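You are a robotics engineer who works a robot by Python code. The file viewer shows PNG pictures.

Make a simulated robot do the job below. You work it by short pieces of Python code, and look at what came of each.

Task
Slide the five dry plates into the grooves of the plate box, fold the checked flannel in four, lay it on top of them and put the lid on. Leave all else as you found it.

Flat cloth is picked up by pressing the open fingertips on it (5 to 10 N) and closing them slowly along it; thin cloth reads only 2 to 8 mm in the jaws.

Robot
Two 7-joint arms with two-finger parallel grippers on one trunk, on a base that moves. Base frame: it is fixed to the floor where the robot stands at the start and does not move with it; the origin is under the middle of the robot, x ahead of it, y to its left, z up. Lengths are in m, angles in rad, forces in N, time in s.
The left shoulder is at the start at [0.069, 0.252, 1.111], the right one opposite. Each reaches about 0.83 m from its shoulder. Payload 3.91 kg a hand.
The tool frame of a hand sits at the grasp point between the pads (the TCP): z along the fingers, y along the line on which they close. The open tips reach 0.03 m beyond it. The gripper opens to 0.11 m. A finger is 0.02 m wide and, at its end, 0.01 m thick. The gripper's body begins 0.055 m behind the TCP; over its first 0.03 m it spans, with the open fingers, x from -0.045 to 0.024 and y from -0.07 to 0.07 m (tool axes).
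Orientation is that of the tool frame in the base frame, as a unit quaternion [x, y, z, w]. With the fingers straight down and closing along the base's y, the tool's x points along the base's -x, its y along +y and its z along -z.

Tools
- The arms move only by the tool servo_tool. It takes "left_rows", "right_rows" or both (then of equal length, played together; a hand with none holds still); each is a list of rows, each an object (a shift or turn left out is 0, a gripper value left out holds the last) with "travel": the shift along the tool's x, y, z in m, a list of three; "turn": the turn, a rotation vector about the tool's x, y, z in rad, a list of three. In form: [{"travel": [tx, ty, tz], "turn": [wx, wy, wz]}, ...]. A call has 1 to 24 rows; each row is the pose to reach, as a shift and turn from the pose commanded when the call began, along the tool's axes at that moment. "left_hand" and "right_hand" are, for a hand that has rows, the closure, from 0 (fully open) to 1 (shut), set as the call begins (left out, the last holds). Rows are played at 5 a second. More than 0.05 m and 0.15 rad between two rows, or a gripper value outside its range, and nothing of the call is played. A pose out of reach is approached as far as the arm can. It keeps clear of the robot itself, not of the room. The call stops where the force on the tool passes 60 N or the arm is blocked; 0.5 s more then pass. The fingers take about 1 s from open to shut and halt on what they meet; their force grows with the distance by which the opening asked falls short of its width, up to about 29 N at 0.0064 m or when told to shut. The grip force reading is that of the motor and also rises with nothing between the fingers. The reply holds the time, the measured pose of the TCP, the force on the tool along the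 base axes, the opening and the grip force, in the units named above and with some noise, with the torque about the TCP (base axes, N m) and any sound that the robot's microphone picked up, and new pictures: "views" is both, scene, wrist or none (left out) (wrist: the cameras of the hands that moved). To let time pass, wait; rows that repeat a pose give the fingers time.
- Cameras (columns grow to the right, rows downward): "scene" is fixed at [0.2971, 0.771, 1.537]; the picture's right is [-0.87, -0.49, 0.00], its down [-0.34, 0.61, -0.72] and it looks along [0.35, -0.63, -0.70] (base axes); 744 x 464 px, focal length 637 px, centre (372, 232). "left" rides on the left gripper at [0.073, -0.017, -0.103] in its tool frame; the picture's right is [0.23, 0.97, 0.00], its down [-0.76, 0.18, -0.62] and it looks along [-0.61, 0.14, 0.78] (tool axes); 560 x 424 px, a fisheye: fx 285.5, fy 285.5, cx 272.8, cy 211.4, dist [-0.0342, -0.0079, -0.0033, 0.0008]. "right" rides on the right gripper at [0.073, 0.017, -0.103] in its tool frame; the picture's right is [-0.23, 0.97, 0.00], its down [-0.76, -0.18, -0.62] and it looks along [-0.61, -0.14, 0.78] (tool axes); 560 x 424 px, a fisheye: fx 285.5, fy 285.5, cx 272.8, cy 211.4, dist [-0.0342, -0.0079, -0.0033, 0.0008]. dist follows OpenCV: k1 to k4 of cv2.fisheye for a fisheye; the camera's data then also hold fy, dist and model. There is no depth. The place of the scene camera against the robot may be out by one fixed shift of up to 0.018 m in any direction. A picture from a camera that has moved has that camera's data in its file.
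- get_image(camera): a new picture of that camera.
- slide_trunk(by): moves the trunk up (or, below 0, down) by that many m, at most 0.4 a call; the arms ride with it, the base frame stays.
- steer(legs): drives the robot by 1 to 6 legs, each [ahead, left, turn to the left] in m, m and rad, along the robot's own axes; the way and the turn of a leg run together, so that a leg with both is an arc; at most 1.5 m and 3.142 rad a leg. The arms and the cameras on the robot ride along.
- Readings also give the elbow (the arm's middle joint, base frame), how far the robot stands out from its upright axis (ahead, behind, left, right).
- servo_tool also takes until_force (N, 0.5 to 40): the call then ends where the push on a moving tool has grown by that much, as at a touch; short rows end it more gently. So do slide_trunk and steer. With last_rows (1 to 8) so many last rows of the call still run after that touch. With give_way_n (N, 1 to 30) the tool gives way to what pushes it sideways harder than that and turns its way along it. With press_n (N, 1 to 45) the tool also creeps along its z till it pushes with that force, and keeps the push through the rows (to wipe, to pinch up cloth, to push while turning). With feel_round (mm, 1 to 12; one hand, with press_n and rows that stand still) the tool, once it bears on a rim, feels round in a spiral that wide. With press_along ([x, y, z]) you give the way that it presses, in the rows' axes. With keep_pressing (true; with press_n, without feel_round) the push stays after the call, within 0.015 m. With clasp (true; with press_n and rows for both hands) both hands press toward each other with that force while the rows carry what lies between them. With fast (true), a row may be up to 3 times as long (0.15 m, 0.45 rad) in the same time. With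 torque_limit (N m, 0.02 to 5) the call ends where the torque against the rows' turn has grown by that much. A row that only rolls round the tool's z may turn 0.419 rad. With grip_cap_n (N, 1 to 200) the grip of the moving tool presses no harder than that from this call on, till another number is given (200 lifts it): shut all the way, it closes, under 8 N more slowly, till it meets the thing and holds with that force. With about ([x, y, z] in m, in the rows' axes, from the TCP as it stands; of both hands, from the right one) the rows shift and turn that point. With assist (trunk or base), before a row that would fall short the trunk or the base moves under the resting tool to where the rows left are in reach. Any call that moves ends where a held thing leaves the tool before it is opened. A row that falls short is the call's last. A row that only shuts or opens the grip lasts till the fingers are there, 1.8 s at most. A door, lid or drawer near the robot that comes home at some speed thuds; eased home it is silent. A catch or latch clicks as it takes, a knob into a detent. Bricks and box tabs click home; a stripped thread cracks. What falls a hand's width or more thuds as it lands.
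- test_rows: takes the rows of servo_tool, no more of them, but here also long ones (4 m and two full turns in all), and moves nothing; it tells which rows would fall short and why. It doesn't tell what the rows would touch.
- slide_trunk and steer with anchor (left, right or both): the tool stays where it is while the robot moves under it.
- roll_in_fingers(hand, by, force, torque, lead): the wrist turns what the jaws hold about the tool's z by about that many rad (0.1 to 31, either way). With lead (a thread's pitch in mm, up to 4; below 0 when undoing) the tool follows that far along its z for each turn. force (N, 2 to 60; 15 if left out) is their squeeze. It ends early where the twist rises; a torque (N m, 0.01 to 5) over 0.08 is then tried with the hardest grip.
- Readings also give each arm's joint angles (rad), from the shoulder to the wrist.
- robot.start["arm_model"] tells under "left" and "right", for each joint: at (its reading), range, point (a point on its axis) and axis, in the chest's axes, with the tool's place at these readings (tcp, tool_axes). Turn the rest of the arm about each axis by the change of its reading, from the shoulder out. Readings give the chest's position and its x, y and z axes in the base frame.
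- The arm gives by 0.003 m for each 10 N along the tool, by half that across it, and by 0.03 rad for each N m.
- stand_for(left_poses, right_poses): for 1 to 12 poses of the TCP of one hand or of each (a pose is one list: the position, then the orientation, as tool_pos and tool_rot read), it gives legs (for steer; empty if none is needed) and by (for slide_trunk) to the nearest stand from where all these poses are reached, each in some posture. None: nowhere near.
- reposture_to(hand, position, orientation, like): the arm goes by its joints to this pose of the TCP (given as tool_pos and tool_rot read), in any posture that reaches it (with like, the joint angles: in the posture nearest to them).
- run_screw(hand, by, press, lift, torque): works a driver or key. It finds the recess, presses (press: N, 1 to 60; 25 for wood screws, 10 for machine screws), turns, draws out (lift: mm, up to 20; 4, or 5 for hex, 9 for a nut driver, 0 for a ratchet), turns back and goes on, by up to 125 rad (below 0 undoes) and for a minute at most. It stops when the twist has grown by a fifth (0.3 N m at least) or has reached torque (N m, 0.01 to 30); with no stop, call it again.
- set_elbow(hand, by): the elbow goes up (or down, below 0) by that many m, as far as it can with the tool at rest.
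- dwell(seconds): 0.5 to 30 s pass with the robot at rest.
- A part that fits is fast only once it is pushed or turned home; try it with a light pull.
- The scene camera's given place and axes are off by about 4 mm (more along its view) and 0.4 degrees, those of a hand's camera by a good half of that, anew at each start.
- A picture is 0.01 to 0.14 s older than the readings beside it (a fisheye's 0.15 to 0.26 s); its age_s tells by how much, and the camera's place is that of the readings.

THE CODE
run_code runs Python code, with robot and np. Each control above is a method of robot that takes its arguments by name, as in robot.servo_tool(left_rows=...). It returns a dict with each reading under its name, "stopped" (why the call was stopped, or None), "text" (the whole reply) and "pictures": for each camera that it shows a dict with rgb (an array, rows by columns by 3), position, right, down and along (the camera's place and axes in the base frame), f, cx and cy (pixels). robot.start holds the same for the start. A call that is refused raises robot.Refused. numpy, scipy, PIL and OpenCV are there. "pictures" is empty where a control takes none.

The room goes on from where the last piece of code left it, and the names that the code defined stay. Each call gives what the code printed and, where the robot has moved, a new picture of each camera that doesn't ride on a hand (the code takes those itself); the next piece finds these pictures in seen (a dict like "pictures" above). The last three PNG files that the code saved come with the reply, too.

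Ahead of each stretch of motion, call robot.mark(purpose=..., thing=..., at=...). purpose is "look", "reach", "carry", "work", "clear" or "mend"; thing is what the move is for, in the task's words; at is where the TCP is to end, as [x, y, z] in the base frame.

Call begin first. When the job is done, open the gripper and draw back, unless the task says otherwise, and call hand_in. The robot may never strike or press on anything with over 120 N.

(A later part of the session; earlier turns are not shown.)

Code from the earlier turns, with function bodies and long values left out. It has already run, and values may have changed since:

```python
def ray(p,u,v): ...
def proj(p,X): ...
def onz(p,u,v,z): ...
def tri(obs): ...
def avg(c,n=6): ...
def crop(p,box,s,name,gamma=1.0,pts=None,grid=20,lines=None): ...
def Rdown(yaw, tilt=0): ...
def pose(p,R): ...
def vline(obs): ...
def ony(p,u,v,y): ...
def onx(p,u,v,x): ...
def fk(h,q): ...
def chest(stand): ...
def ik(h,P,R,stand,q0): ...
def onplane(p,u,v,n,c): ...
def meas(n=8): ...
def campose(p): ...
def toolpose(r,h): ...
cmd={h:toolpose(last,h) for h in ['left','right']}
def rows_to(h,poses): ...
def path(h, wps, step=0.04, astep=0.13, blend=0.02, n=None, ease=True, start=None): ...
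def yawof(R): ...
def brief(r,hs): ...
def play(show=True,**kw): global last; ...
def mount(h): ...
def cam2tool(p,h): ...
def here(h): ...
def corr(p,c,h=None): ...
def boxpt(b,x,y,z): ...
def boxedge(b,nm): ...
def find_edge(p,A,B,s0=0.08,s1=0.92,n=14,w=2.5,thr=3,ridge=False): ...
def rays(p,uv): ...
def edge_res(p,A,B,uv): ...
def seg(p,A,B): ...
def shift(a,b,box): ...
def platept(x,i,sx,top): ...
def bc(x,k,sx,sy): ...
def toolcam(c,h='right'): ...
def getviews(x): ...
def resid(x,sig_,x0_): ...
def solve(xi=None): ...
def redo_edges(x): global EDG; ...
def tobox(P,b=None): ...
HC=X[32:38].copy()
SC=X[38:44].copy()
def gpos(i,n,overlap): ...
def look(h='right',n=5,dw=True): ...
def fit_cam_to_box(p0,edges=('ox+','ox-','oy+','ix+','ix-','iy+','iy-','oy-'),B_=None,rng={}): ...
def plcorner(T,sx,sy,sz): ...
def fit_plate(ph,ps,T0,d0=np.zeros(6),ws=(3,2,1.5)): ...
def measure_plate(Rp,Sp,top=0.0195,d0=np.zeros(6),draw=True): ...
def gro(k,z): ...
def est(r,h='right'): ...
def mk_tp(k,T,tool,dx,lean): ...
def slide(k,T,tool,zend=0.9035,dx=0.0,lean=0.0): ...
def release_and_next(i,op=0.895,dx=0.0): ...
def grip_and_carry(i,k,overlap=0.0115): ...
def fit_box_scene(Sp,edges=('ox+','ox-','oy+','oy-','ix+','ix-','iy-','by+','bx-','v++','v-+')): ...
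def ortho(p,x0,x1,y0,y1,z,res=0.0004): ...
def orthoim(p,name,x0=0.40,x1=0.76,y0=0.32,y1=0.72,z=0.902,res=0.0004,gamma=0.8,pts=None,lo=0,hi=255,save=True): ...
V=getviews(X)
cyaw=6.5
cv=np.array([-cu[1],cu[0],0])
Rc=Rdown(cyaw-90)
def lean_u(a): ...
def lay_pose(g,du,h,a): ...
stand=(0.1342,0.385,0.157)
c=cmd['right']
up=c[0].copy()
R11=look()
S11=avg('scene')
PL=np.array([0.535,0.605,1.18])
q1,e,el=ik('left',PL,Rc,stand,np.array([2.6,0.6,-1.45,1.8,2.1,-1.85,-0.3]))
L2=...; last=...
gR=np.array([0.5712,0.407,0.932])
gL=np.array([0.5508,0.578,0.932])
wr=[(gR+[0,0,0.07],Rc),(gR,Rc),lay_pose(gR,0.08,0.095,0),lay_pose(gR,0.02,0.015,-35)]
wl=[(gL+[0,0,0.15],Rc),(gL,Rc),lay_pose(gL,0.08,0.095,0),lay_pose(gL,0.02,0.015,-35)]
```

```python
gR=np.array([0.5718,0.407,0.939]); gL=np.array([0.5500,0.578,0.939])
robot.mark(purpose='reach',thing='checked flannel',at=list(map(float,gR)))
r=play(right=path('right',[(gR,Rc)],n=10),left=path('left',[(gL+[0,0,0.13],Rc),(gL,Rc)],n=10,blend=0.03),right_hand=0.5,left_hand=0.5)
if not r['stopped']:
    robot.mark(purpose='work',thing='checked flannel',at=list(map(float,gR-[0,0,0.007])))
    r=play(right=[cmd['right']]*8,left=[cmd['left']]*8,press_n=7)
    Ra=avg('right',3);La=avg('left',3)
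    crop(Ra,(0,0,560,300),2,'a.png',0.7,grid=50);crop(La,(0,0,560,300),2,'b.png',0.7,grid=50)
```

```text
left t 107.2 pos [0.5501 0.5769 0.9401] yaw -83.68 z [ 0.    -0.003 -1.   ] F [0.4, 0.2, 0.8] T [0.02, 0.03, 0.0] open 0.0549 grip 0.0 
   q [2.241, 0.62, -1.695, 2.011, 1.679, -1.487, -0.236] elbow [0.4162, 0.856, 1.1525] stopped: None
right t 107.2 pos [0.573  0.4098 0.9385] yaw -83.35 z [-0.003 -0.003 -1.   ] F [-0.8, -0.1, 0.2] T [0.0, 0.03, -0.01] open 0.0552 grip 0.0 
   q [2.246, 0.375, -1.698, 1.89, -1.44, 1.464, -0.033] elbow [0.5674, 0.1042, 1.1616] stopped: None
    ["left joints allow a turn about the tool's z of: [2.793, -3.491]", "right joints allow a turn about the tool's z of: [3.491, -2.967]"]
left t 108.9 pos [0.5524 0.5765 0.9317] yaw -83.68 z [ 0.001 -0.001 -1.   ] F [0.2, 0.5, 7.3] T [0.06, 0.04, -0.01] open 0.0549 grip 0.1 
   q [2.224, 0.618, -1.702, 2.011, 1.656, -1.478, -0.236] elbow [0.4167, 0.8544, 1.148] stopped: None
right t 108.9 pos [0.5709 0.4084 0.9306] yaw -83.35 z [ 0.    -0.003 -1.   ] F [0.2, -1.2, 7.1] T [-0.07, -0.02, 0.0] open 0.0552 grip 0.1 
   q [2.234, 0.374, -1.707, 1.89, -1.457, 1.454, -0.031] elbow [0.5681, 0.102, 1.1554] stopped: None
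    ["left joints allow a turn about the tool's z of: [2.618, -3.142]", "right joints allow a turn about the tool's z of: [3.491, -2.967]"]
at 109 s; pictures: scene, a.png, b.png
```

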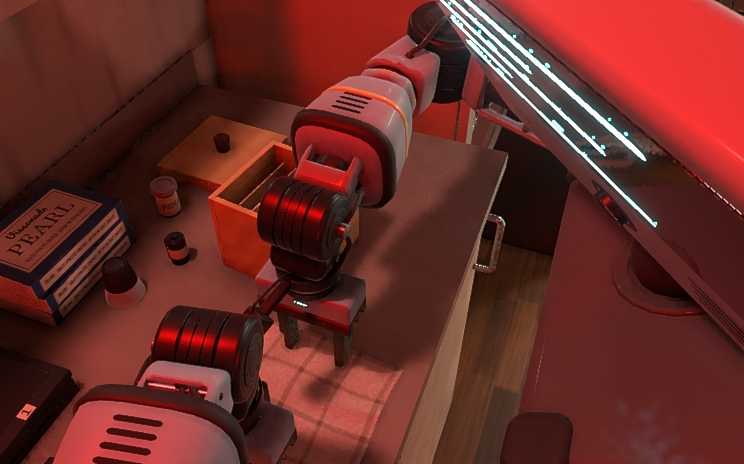

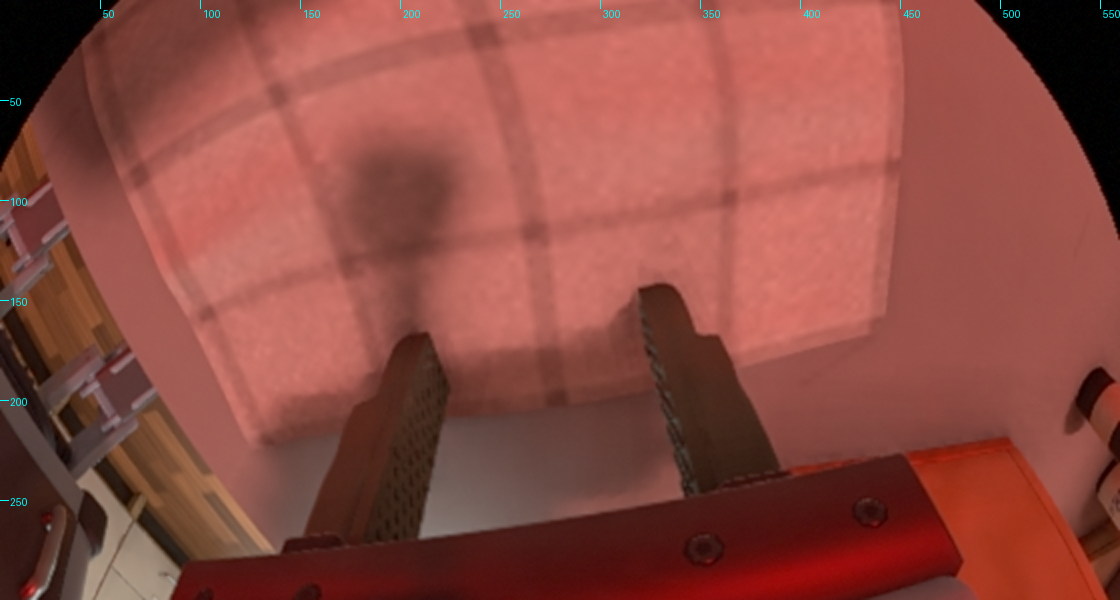

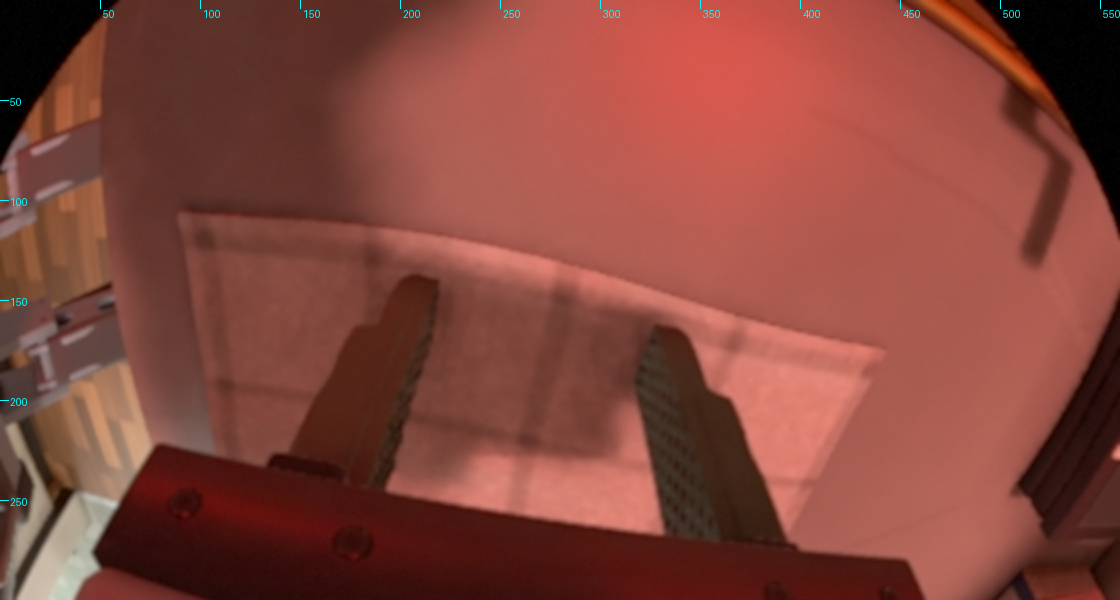

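```python
def wl_(n=3,g=0.7):
    Ra=avg('right',n);La=avg('left',n)
    crop(Ra,(0,0,560,300),2,'a.png',g,grid=50);crop(La,(0,0,560,300),2,'b.png',g,grid=50); return Ra,La
for c_ in (0.57,0.64,0.71):
    r=play(right=[cmd['right']]*2,left=[cmd['left']]*2,press_n=7,right_hand=c_,left_hand=c_,show=False)
    print(r['clock'],r['right_opening'],r['left_opening'],r['right_force'],r['left_force'],r['right_tool_pos'][2],r['left_tool_pos'][2])
Ra,La=wl_()
```

```text
110.3 0.05 0.0462 [0.2, -0.4, 5.6] [-0.3, -0.1, 5.6] 0.9306 0.9318
111.3 0.0393 0.0395 [0.7, -0.8, 6.2] [0.9, 0.5, 6.8] 0.9335 0.9317
112.5 0.0323 0.0319 [0.0, 0.6, 6.5] [-1.6, 0.6, 6.9] 0.9335 0.9317
at 113 s; pictures: scene, a.png, b.png
```

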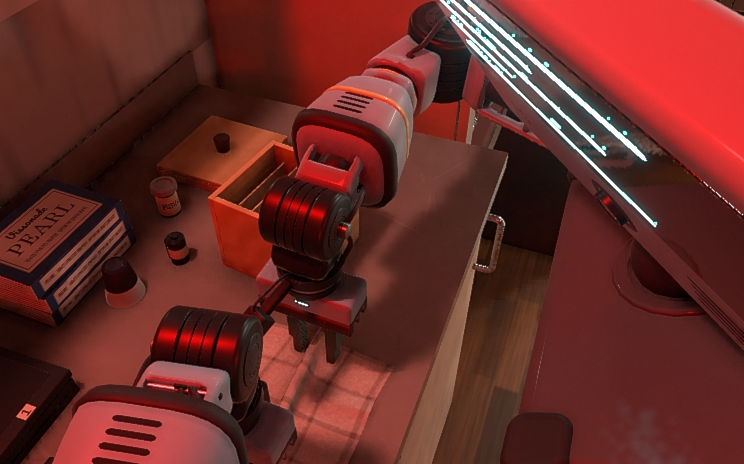

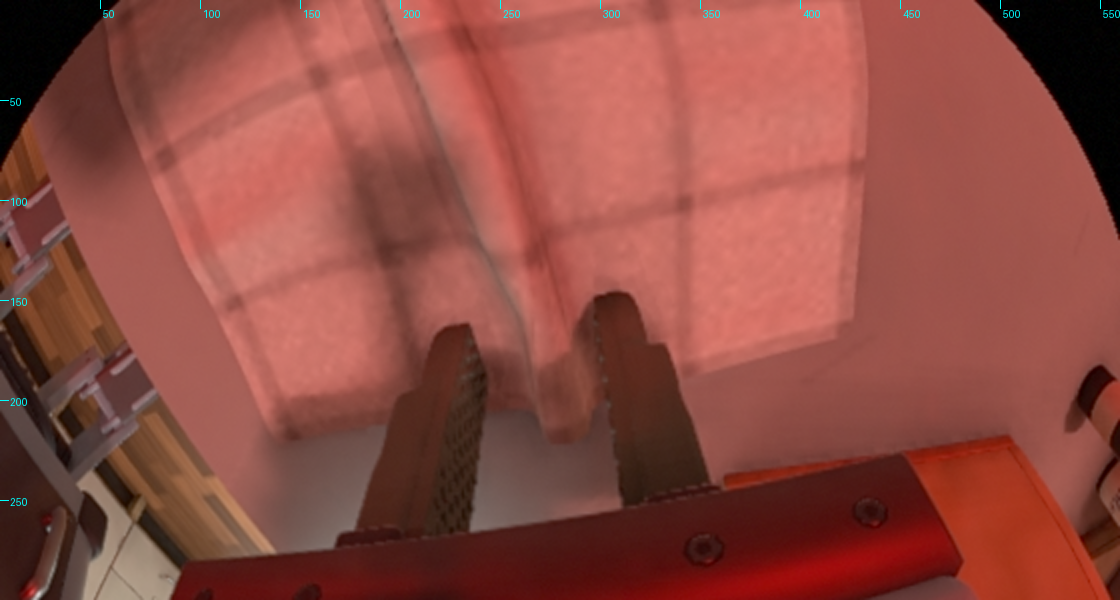

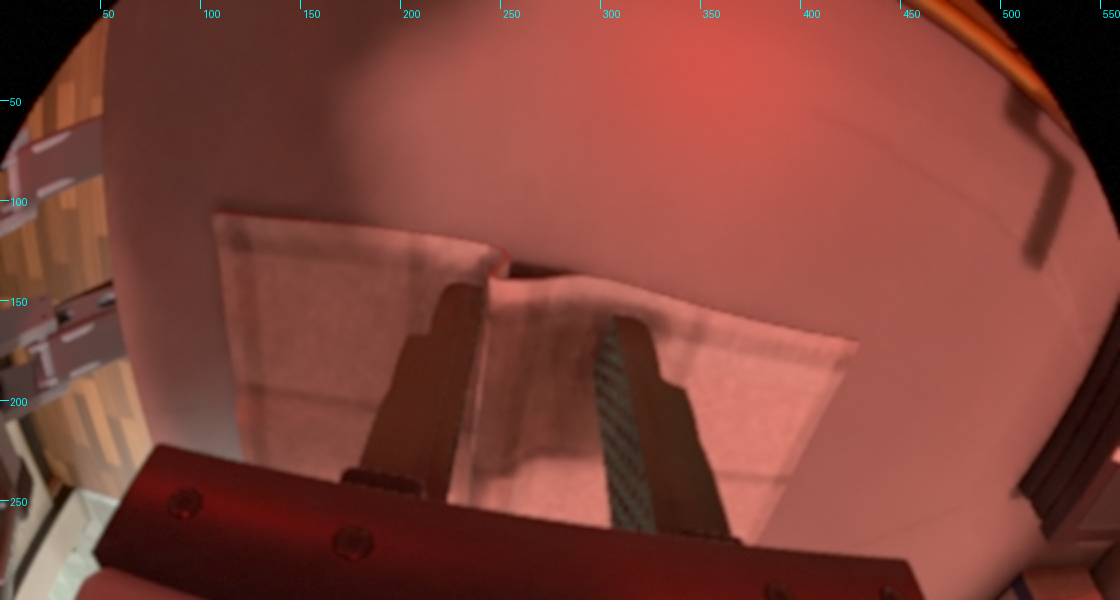

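```python
r=play(right=[cmd['right']]*6,left=[cmd['left']]*6,press_n=6,right_hand=1.0,left_hand=1.0,grip_cap_n=28)
Ra,La=wl_()
```

```text
left t 118.7 pos [0.5522 0.5763 0.9317] yaw -83.51 z [ 0.003  0.003 -1.   ] F [0.2, 0.8, 6.7] T [0.07, -0.02, 0.0] open 0.0024 grip 29.4 
   q [2.218, 0.618, -1.696, 2.011, 1.653, -1.484, -0.23] elbow [0.4178, 0.8531, 1.145] stopped: None
right t 118.7 pos [0.5709 0.4083 0.9336] yaw -83.51 z [ 0.003  0.003 -1.   ] F [0.9, -0.4, 5.5] T [-0.06, -0.04, 0.03] open 0.0025 grip 13.0 
   q [2.232, 0.377, -1.703, 1.897, -1.463, 1.452, -0.023] elbow [0.5705, 0.1029, 1.1552] stopped: None
    ["left joints allow a turn about the tool's z of: [2.618, -3.142]", "right joints allow a turn about the tool's z of: [3.491, -2.967]"]
at 119 s; pictures: scene, a.png, b.png
```

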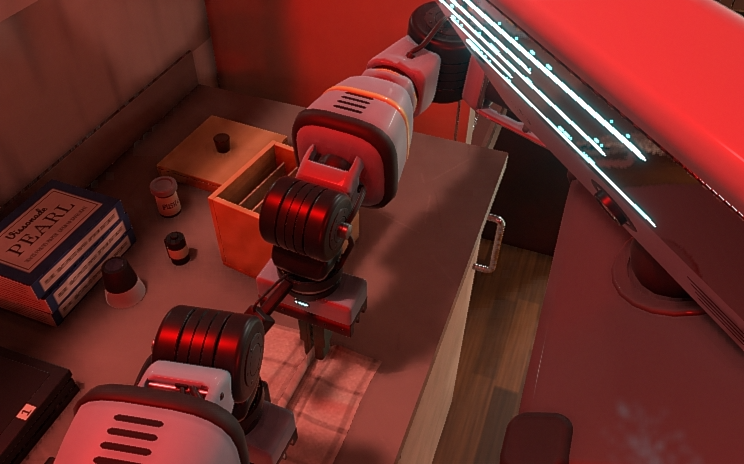

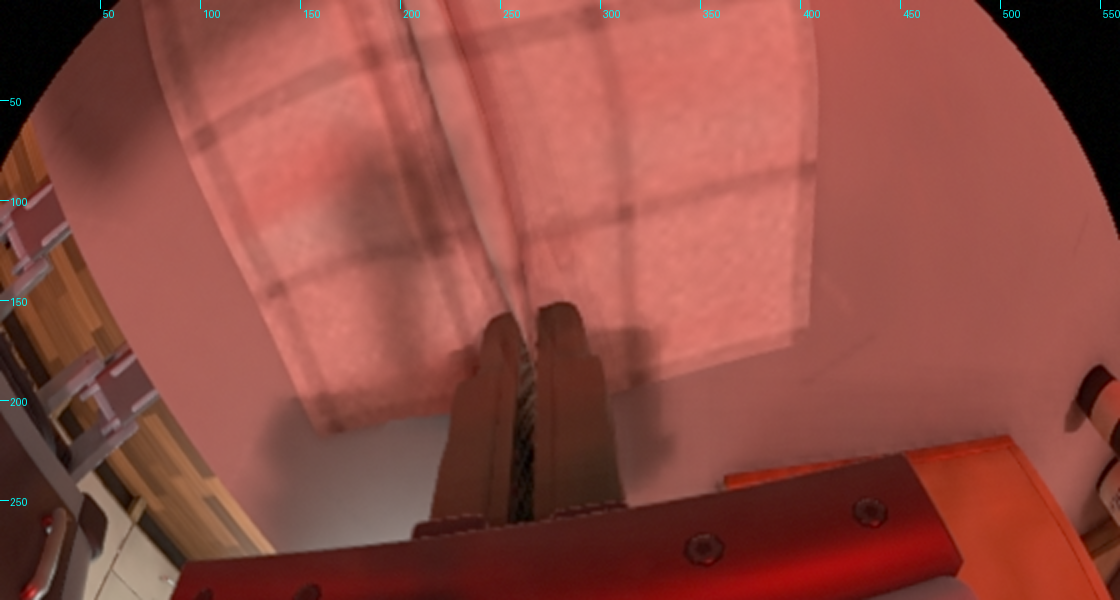

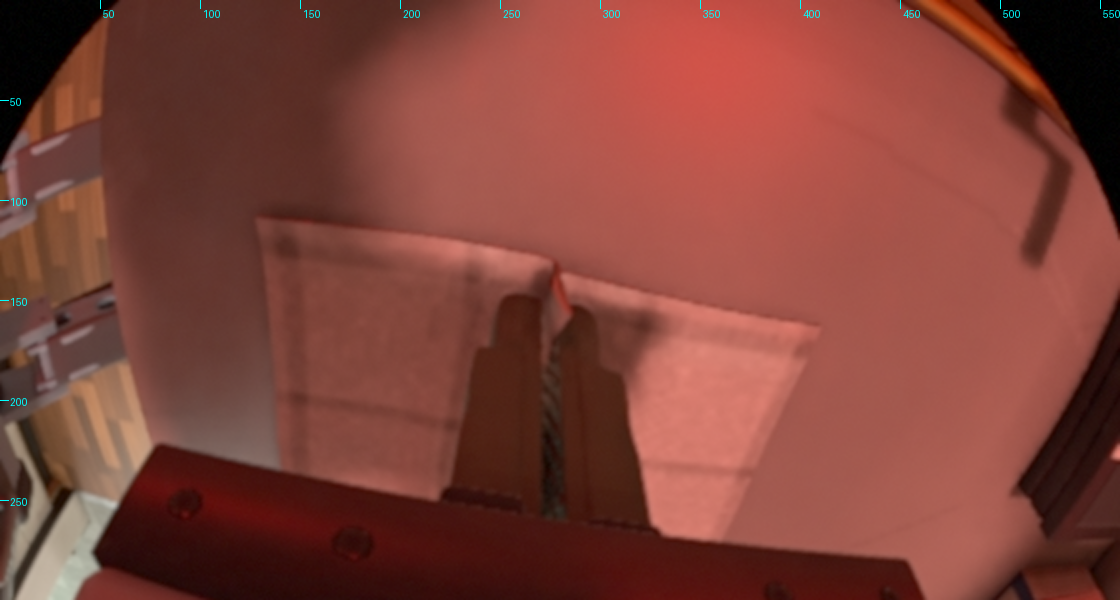

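```python
orthoim(corr(Ra,HC,'right'),'c.png',lo=40,hi=230)
gR=np.array([0.5713,0.4080,0.932]); gL=np.array([0.5520,0.5768,0.932])
cmd['right']=(np.r_[gR[:2],0.9312],Rc); cmd['left']=(np.r_[gL[:2],0.9300],Rc)
def both(wps,**kw):
    return dict(right=path('right',[lay_pose(gR,*w) for w in wps],**kw),left=path('left',[lay_pose(gL,*w) for w in wps],**kw))
robot.mark(purpose='work',thing='checked flannel',at=list(map(float,lay_pose(gR,0.07,0.095,0)[0])))
r=play(**both([(0.004,0.04,0),(0.03,0.078,0),(0.07,0.095,0)],n=12,step=0.02,blend=0.012),grip_cap_n=200,right_hand=1.0,left_hand=1.0)
robot.dwell(seconds=0.5); Ra,La=wl_()
```

```text
left t 121.5 pos [0.6219 0.5853 1.0234] yaw -83.51 z [ 0.  0. -1.] F [0.5, -2.3, -0.5] T [-0.01, 0.02, 0.02] open 0.0024 grip 29.1 
   q [2.34, 0.52, -1.611, 1.672, 1.806, -1.637, -0.459] elbow [0.431, 0.829, 1.1848] stopped: None
right t 121.5 pos [0.6414 0.4155 1.0232] yaw -83.51 z [-0.002  0.004 -1.   ] F [-0.7, 2.2, -0.2] T [0.04, 0.01, 0.0] open 0.0025 grip 11.9 
   q [2.337, 0.325, -1.604, 1.576, -1.325, 1.616, -0.274] elbow [0.5638, 0.1176, 1.1926] stopped: None
    ["left joints allow a turn about the tool's z of: [2.443, -3.84]", "right joints allow a turn about the tool's z of: [3.665, -2.618]"]
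at 122 s; pictures: scene, c.png, a.png, b.png
```

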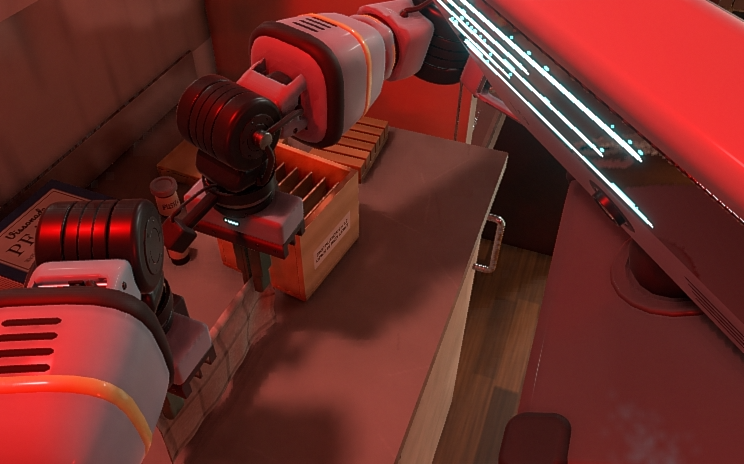

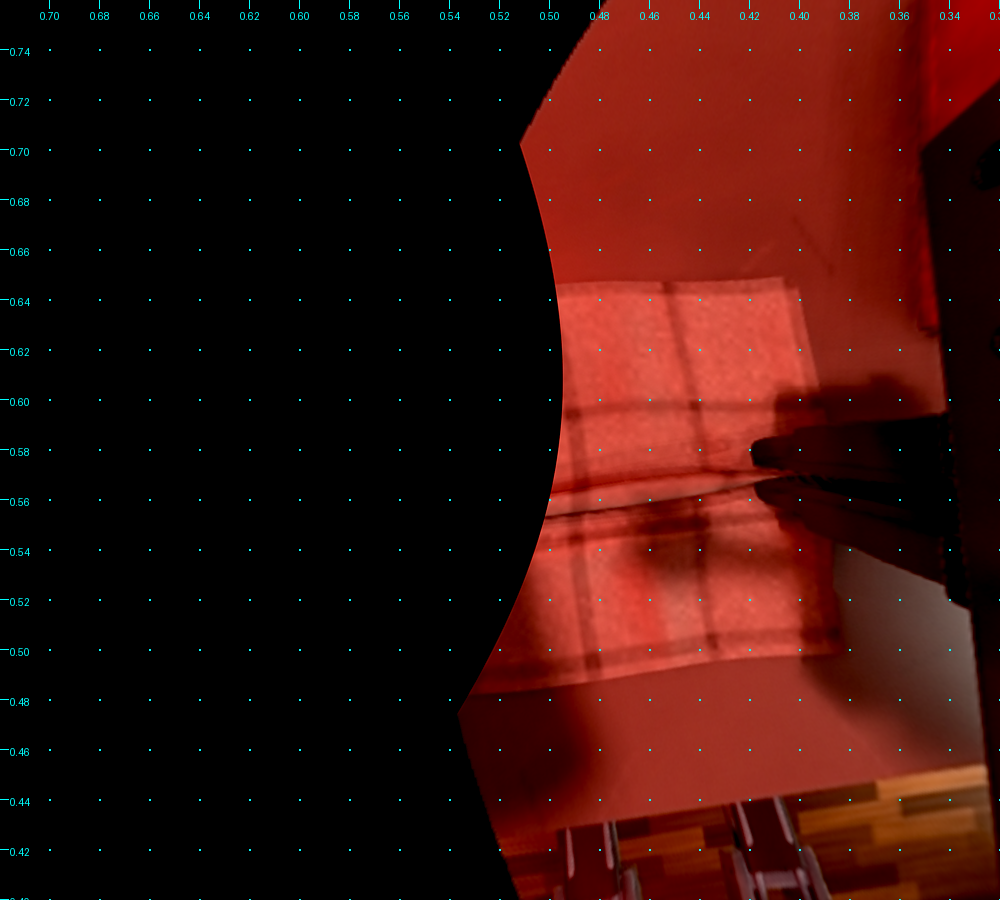

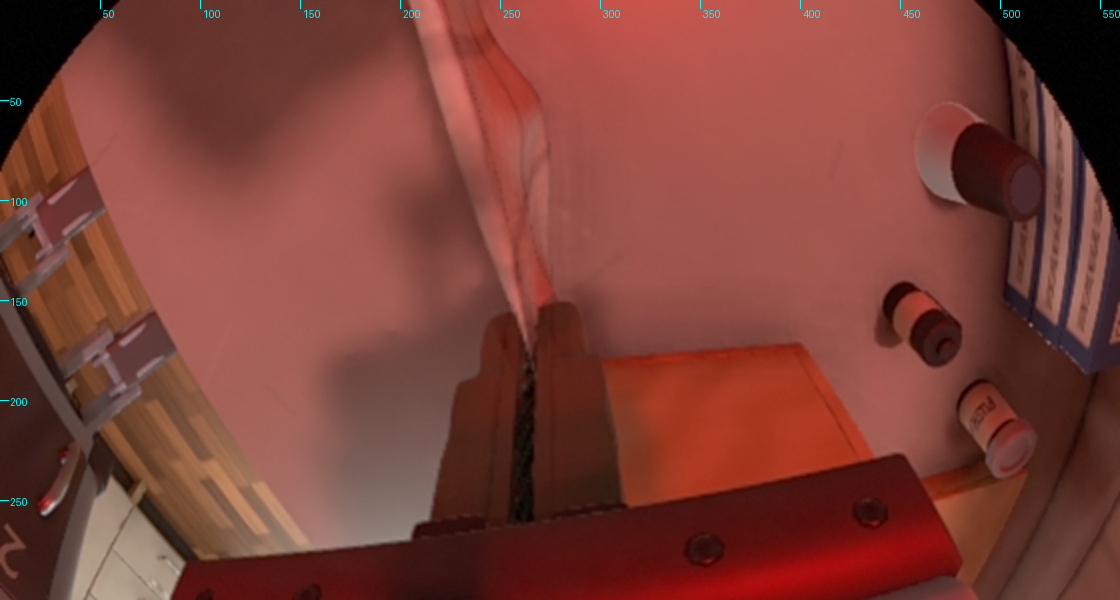

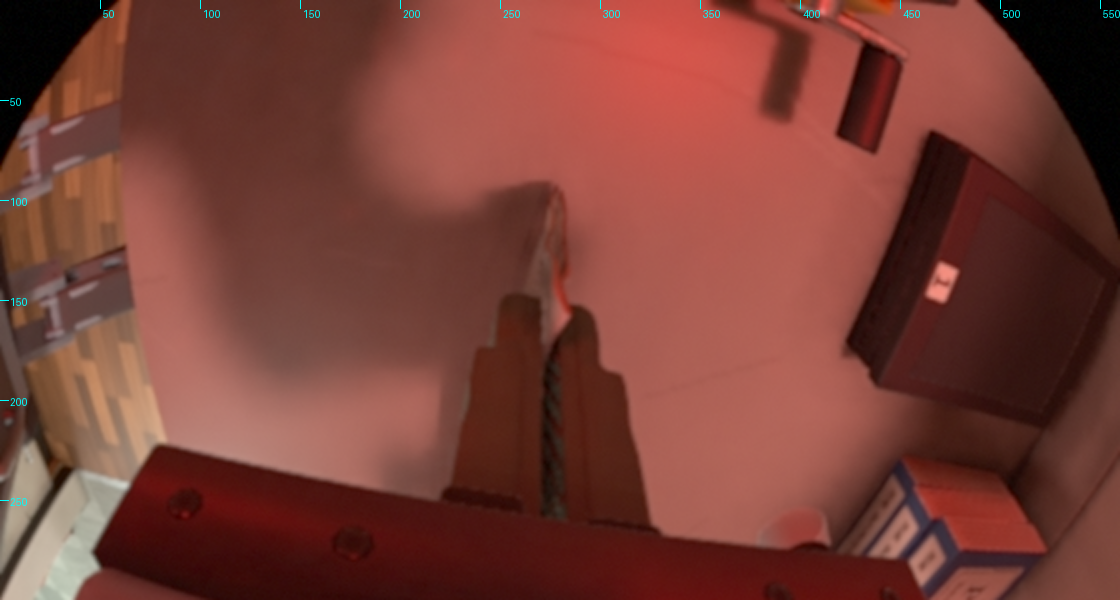

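```python
gR0,gL0=gR.copy(),gL.copy(); gR=gR0+cv*0.0005; gL=gL0-cv*0.001
W=both([(0.062,0.080,-3),(0.038,0.054,-13),(0.008,0.026,-27),(-0.018,0.0125,-36)],n=16,step=0.015,astep=0.08,blend=0.01)
t=robot.test_rows(right_rows=rows_to('right',W['right']),left_rows=rows_to('left',W['left']))['text']; print(t)
if 'every row' in t:
    robot.mark(purpose='work',thing='checked flannel',at=list(map(float,W['right'][-1][0])))
    r=play(**W)
    robot.dwell(seconds=0.5); Ra,La=wl_()
```

```text
every row is in reach
left t 125.8 pos [0.5152 0.5714 0.9349] yaw -83.57 z [ 0.581  0.068 -0.811] F [0.6, -0.3, 0.1] T [-0.03, 0.04, 0.01] open 0.0024 grip 28.8 
   q [2.239, 0.644, -1.815, 2.506, 0.927, -1.557, 0.3] elbow [0.4108, 0.8627, 1.1498] stopped: None
right t 125.8 pos [0.5353 0.4043 0.9349] yaw -83.54 z [ 0.58   0.067 -0.812] F [0.4, 0.1, 0.0] T [-0.01, 0.0, -0.02] open 0.0025 grip 11.7 
   q [2.339, 0.269, -1.859, 2.328, -2.073, 1.567, 0.581] elbow [0.5685, 0.1325, 1.1861] stopped: None
    ["left joints allow a turn about the tool's z of: [3.84, -3.142]", "right joints allow a turn about the tool's z of: [2.618, -3.84]"]
at 126 s; pictures: scene, a.png, b.png
```

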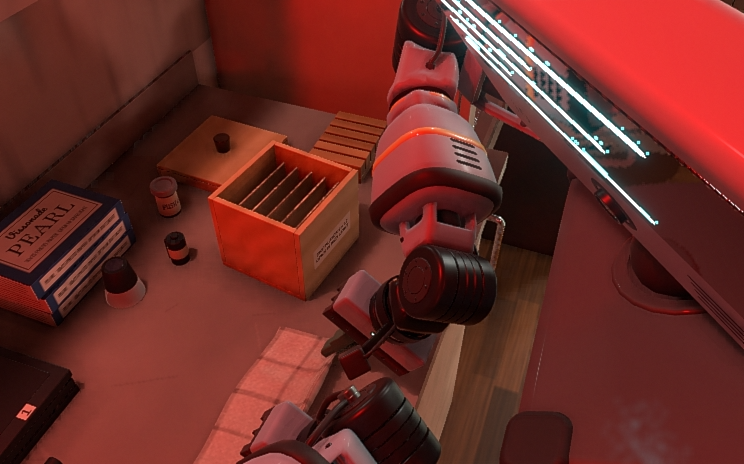

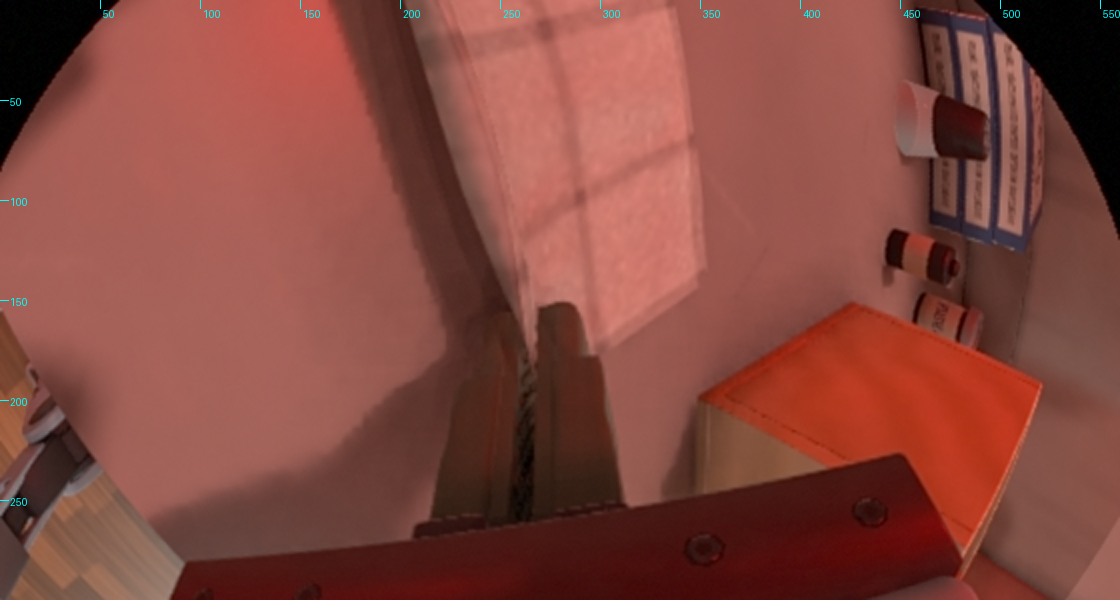

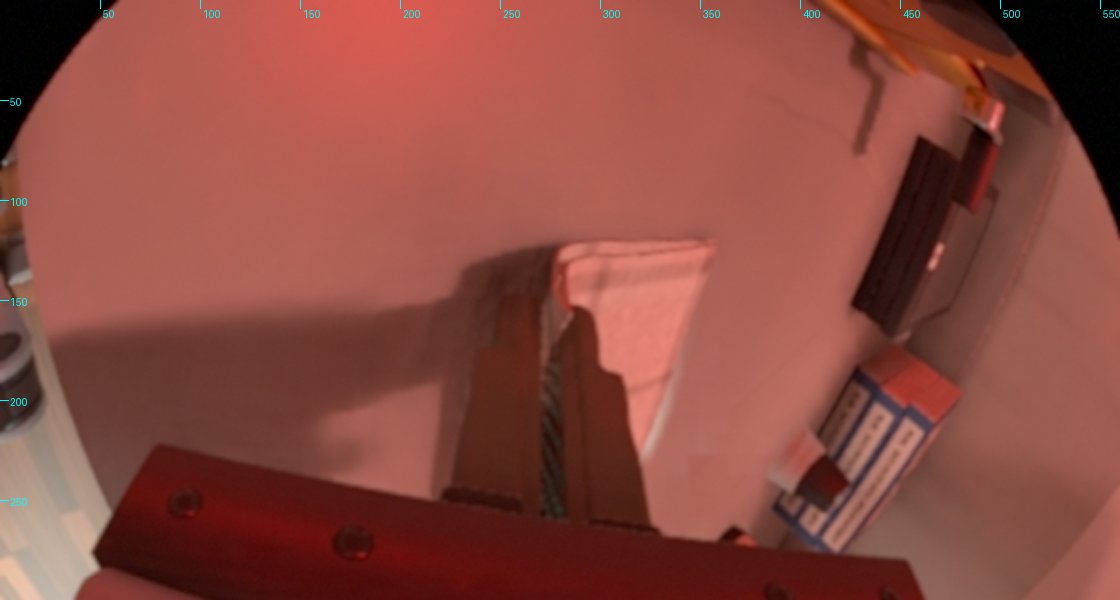

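```python
print(cmd['right'][0],cmd['left'][0],last['right_opening'],last['left_opening'])
Rc2=Rdown(cyaw-180)
rel=[(-0.042,0.026,-29),(-0.04,0.06,-18)]
wr=[lay_pose(gR,*w) for w in rel]+[(np.array([0.56,0.44,1.04]),Rdown(-110)),(np.array([0.575,0.488,1.05]),Rc2)]
wl=[lay_pose(gL,*w) for w in rel]+[(np.array([0.50,0.60,1.11]),Rc),(np.array([0.47,0.78,1.16]),Rdown(-75))]
pr=path('right',wr[:2],n=6,step=0.015,blend=0.008,ease=False)+path('right',wr[2:],n=17,blend=0.02,start=wr[1])
pl=path('left',wl[:2],n=6,step=0.015,blend=0.008,ease=False)+path('left',wl[2:],n=12,step=0.035,blend=0.03,start=wl[1]); pl+= [pl[-1]]*(len(pr)-len(pl))
for P_ in (pr,pl):
    print(max(np.linalg.norm(a[0]-b[0]) for a,b in zip(P_[:-1],P_[1:])),max((a[1].inv()*b[1]).magnitude() for a,b in zip(P_[:-1],P_[1:])))
print([round(float(np.linalg.norm((a[0]-b[0])[:2])),3) for a,b in zip(pr,pl)])
print(robot.test_rows(right_rows=rows_to('right',pr),left_rows=rows_to('left',pl))['text'])
```

```text
[0.5358 0.4045 0.9368] [0.5167 0.5718 0.9368] 0.0025 0.0024
0.013783366992804654 0.10413261856173484
0.028631412601713483 0.07190016725820783
[0.168, 0.168, 0.168, 0.168, 0.168, 0.168, 0.169, 0.17, 0.172, 0.174, 0.183, 0.202, 0.225, 0.249, 0.272, 0.296, 0.319, 0.327, 0.323, 0.32, 0.316, 0.312, 0.31]
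every row is in reach
at 126 s; pictures: scene
```

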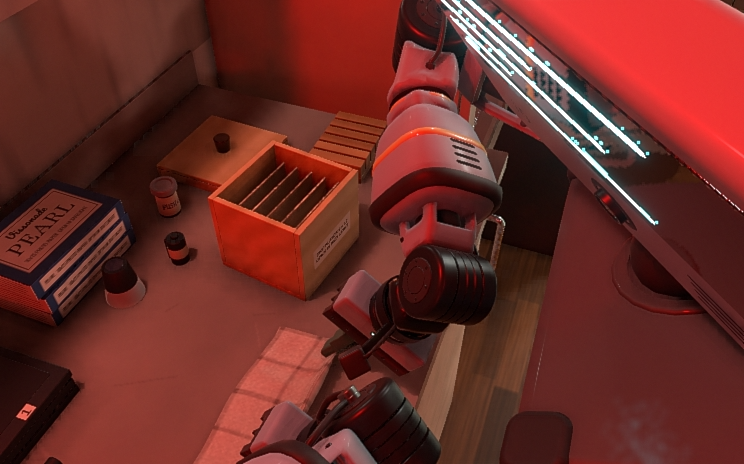

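```python
S12=avg('scene'); ps=corr(S12,SC); print('box moved',fit_box_scene(S12))
crop(ps,(195,125,375,310),6,'c.png',0.6,lines=[seg(ps,gro(k,0.9965)+[0,0.05,0],gro(k,0.9965)+[0,-0.06,0]) for k in range(5)])
robot.mark(purpose='clear',thing='checked flannel',at=list(map(float,pr[5][0])))
r=play(right=[cmd['right']],left=[cmd['left']],right_hand=0.87,left_hand=0.87,show=False); print(r['right_opening'],r['left_opening'],r['right_force'],r['left_force'])
r=play(right=pr[:6],left=pl[:6])
Ra,La=wl_()
```

```text
box moved [ 0.0001  0.     -0.0007]
0.0144 0.0145 [0.4, 1.2, 1.4] [0.1, -0.4, 0.0]
left t 128.6 pos [0.501  0.5699 0.9864] yaw -83.42 z [ 0.309  0.035 -0.951] F [0.9, 0.1, 0.5] T [-0.02, -0.02, 0.02] open 0.0145 grip 0.0 
   q [2.353, 0.677, -1.634, 2.374, 1.484, -1.518, 0.087] elbow [0.3992, 0.867, 1.1836] stopped: None
right t 128.6 pos [0.5253 0.4036 0.9852] yaw -83.23 z [ 0.306  0.032 -0.951] F [1.0, -0.1, 0.0] T [0.05, 0.04, 0.01] open 0.0145 grip 0.1 
   q [2.382, 0.363, -1.653, 2.21, -1.621, 1.522, 0.318] elbow [0.5586, 0.1047, 1.2067] stopped: None
    ["left joints allow a turn about the tool's z of: [2.967, -2.967]", "right joints allow a turn about the tool's z of: [2.618, -3.316]"]
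at 129 s; pictures: scene, c.png, a.png, b.png
```

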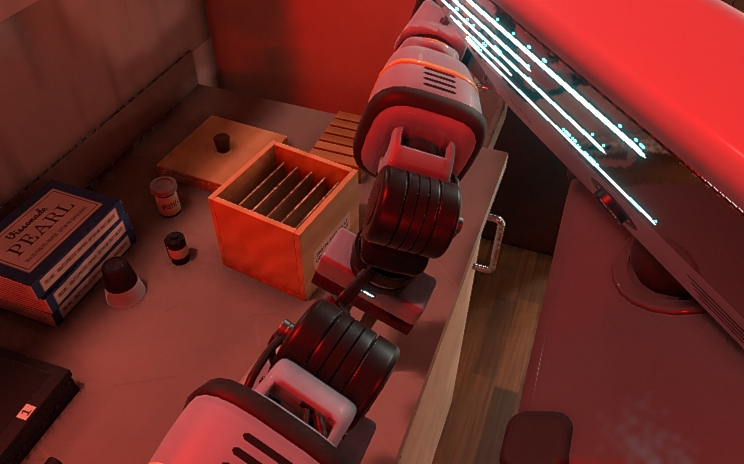

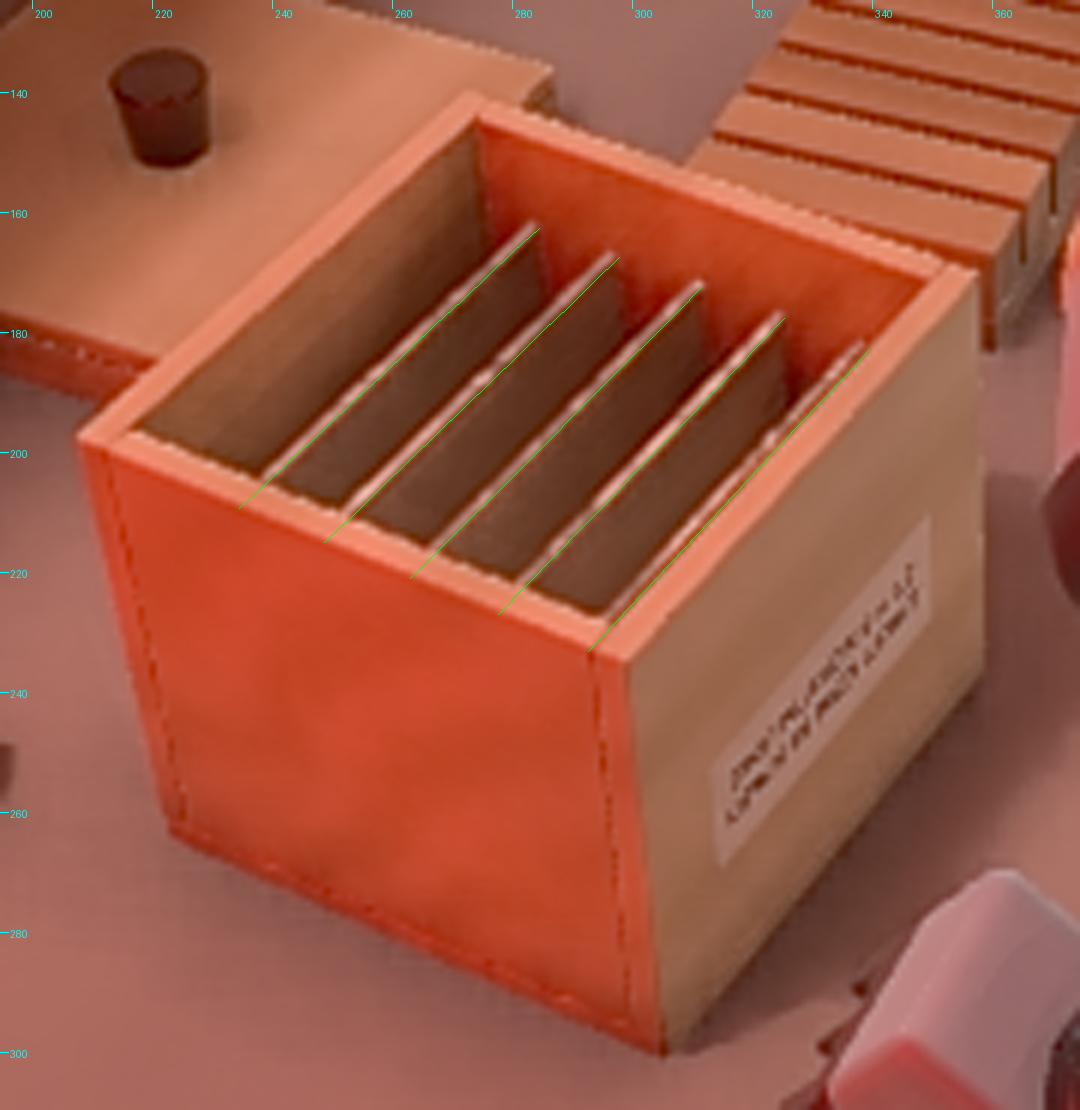

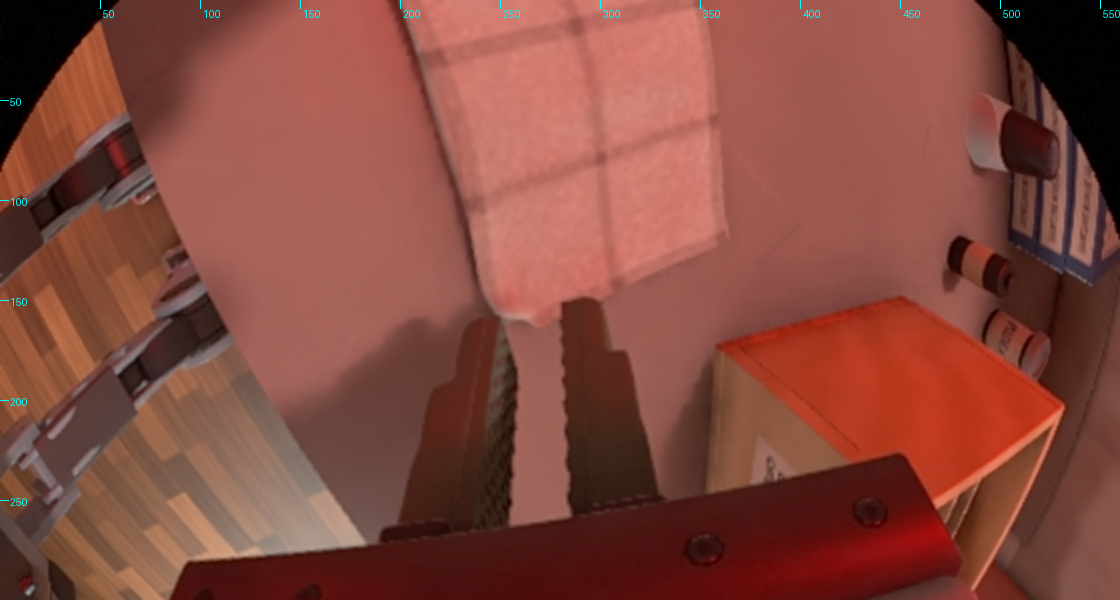

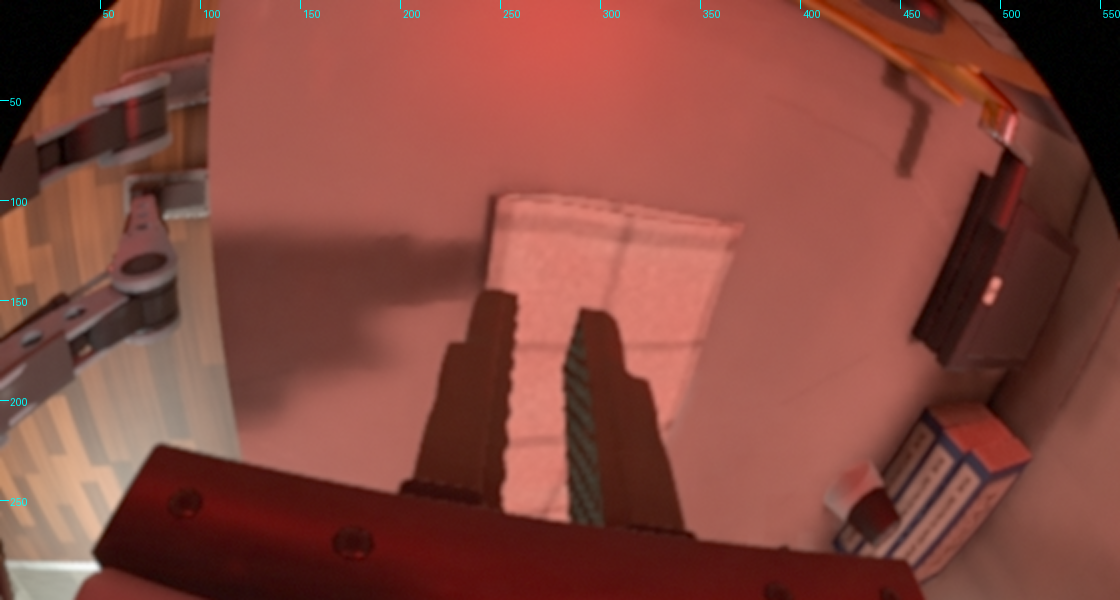

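```python
robot.mark(purpose='reach',thing='checked flannel',at=list(map(float,pr[-1][0])))
r=play(right=pr[6:],left=pl[6:],right_hand=0.455)
R13=look(); L13=avg('left'); S13=avg('scene')
orthoim(corr(R13,HC,'right'),'a.png',lo=40,hi=230,z=0.904); orthoim(L13,'b.png',lo=40,hi=230,z=0.904)
```

```text
left t 132.4 pos [0.4693 0.7821 1.1563] yaw -75.14 z [-0.004  0.001 -1.   ] F [0.8, 0.1, -0.5] T [0.0, 0.0, -0.04] open 0.0145 grip 0.0 
   q [2.69, 1.129, -1.534, 1.93, 2.058, -2.011, -0.55] elbow [0.2562, 0.9508, 1.2046] stopped: None
right t 132.4 pos [0.5761 0.4882 1.0475] yaw -173.58 z [-0.006 -0.    -1.   ] F [0.5, -0.2, 0.1] T [0.02, 0.03, -0.03] open 0.0597 grip 0.1 
   q [2.485, 0.129, -1.662, 1.562, -1.166, 1.541, 1.454] elbow [0.5488, 0.1828, 1.2368] stopped: None
    ["left joints allow a turn about the tool's z of: [2.443, -3.491]", "right joints allow a turn about the tool's z of: [1.92, -4.538]"]
tool [0.5775 0.4888 1.0487] yaw -173.58 [-0.0039 -0.0005 -1.    ]
at 133 s; pictures: scene, a.png, b.png
```

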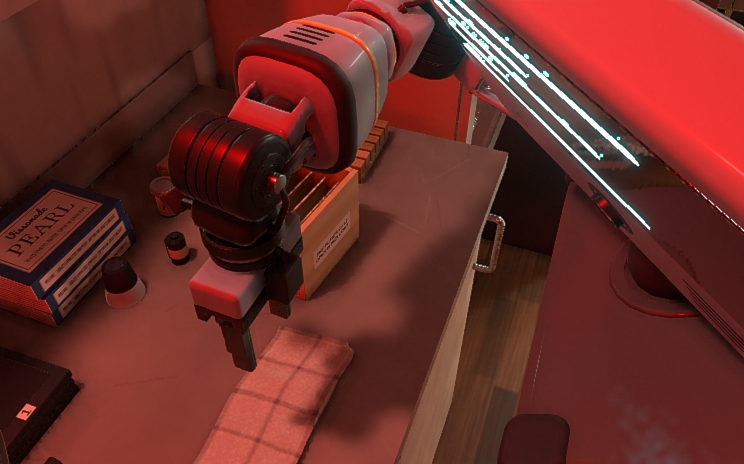

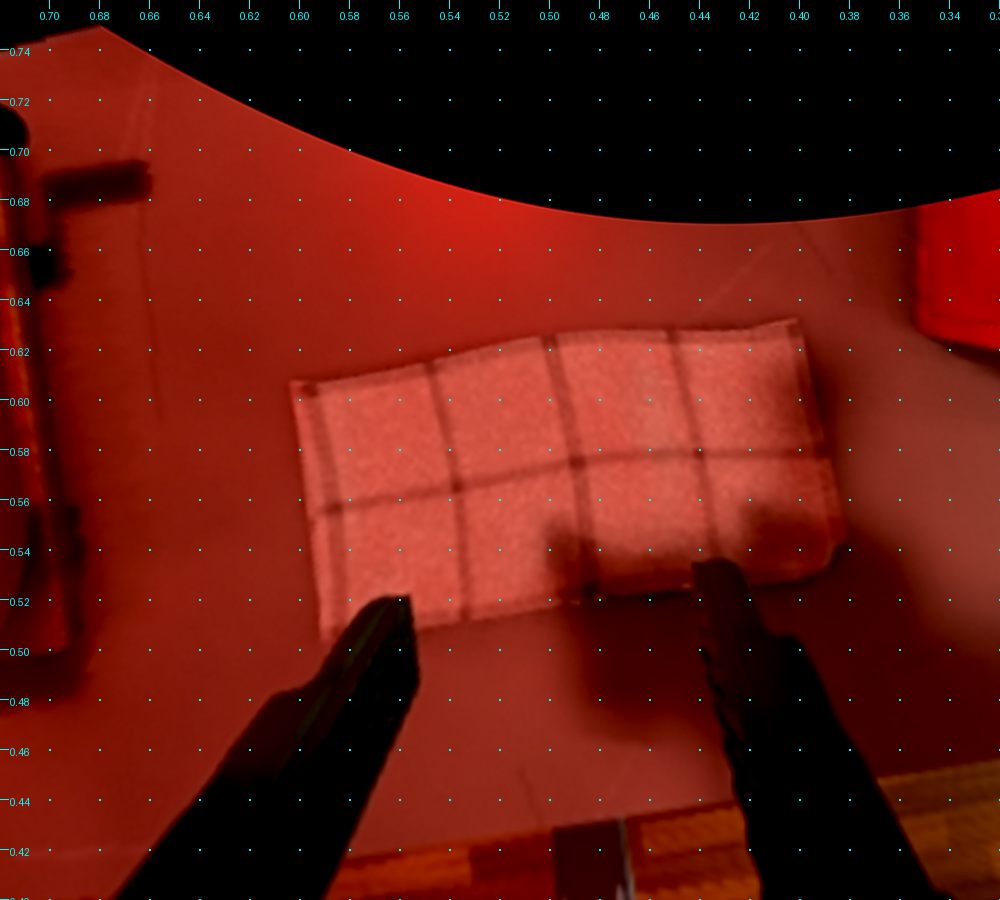

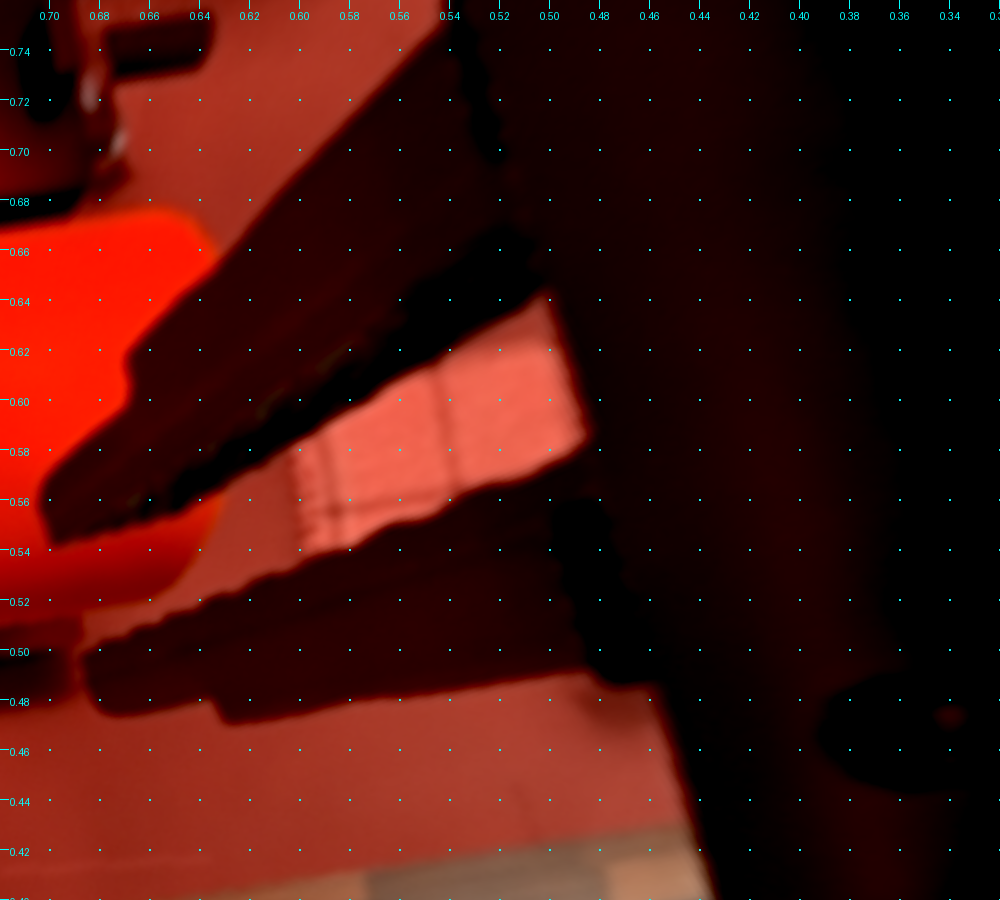

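```python
cmd['right']=est(last); Rc2=Rdown(7-180)
g2=np.array([0.5695,0.494,0.942])
robot.mark(purpose='reach',thing='checked flannel',at=list(map(float,g2)))
r=play(right=path('right',[(g2,Rc2)],n=7),show=False)
robot.mark(purpose='work',thing='checked flannel',at=list(map(float,g2-[0,0,0.008])))
r=play(right=[cmd['right']]*8,press_n=8)
Ra=avg('right',3); crop(Ra,(0,0,560,300),2,'a.png',0.7,grid=50)
r=play(right=[cmd['right']]*4,press_n=8,right_hand=0.68,grip_cap_n=28)
Rb=avg('right',3); crop(Rb,(0,0,560,300),2,'b.png',0.7,grid=50)
```

```text
right t 136.4 pos [0.5695 0.4938 0.9318] yaw -173.12 z [ 0.002  0.    -1.   ] F [0.2, -1.1, 6.8] T [-0.04, 0.0, 0.0] open 0.0597 grip 0.1 
   q [2.318, 0.108, -1.791, 1.658, -1.353, 1.361, 1.536] elbow [0.5636, 0.1931, 1.1796] stopped: None
    ["right joints allow a turn about the tool's z of: [1.745, -4.538]"]
right t 138.8 pos [0.5685 0.4936 0.9321] yaw -172.66 z [ 0.004  0.002 -1.   ] F [-0.5, 0.4, 7.5] T [-0.03, 0.02, 0.02] open 0.0379 grip 0.0 
   q [2.318, 0.106, -1.789, 1.656, -1.354, 1.361, 1.531] elbow [0.5636, 0.1931, 1.1796] stopped: None
    ["right joints allow a turn about the tool's z of: [1.745, -4.538]"]
at 139 s; pictures: scene, a.png, b.png
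```

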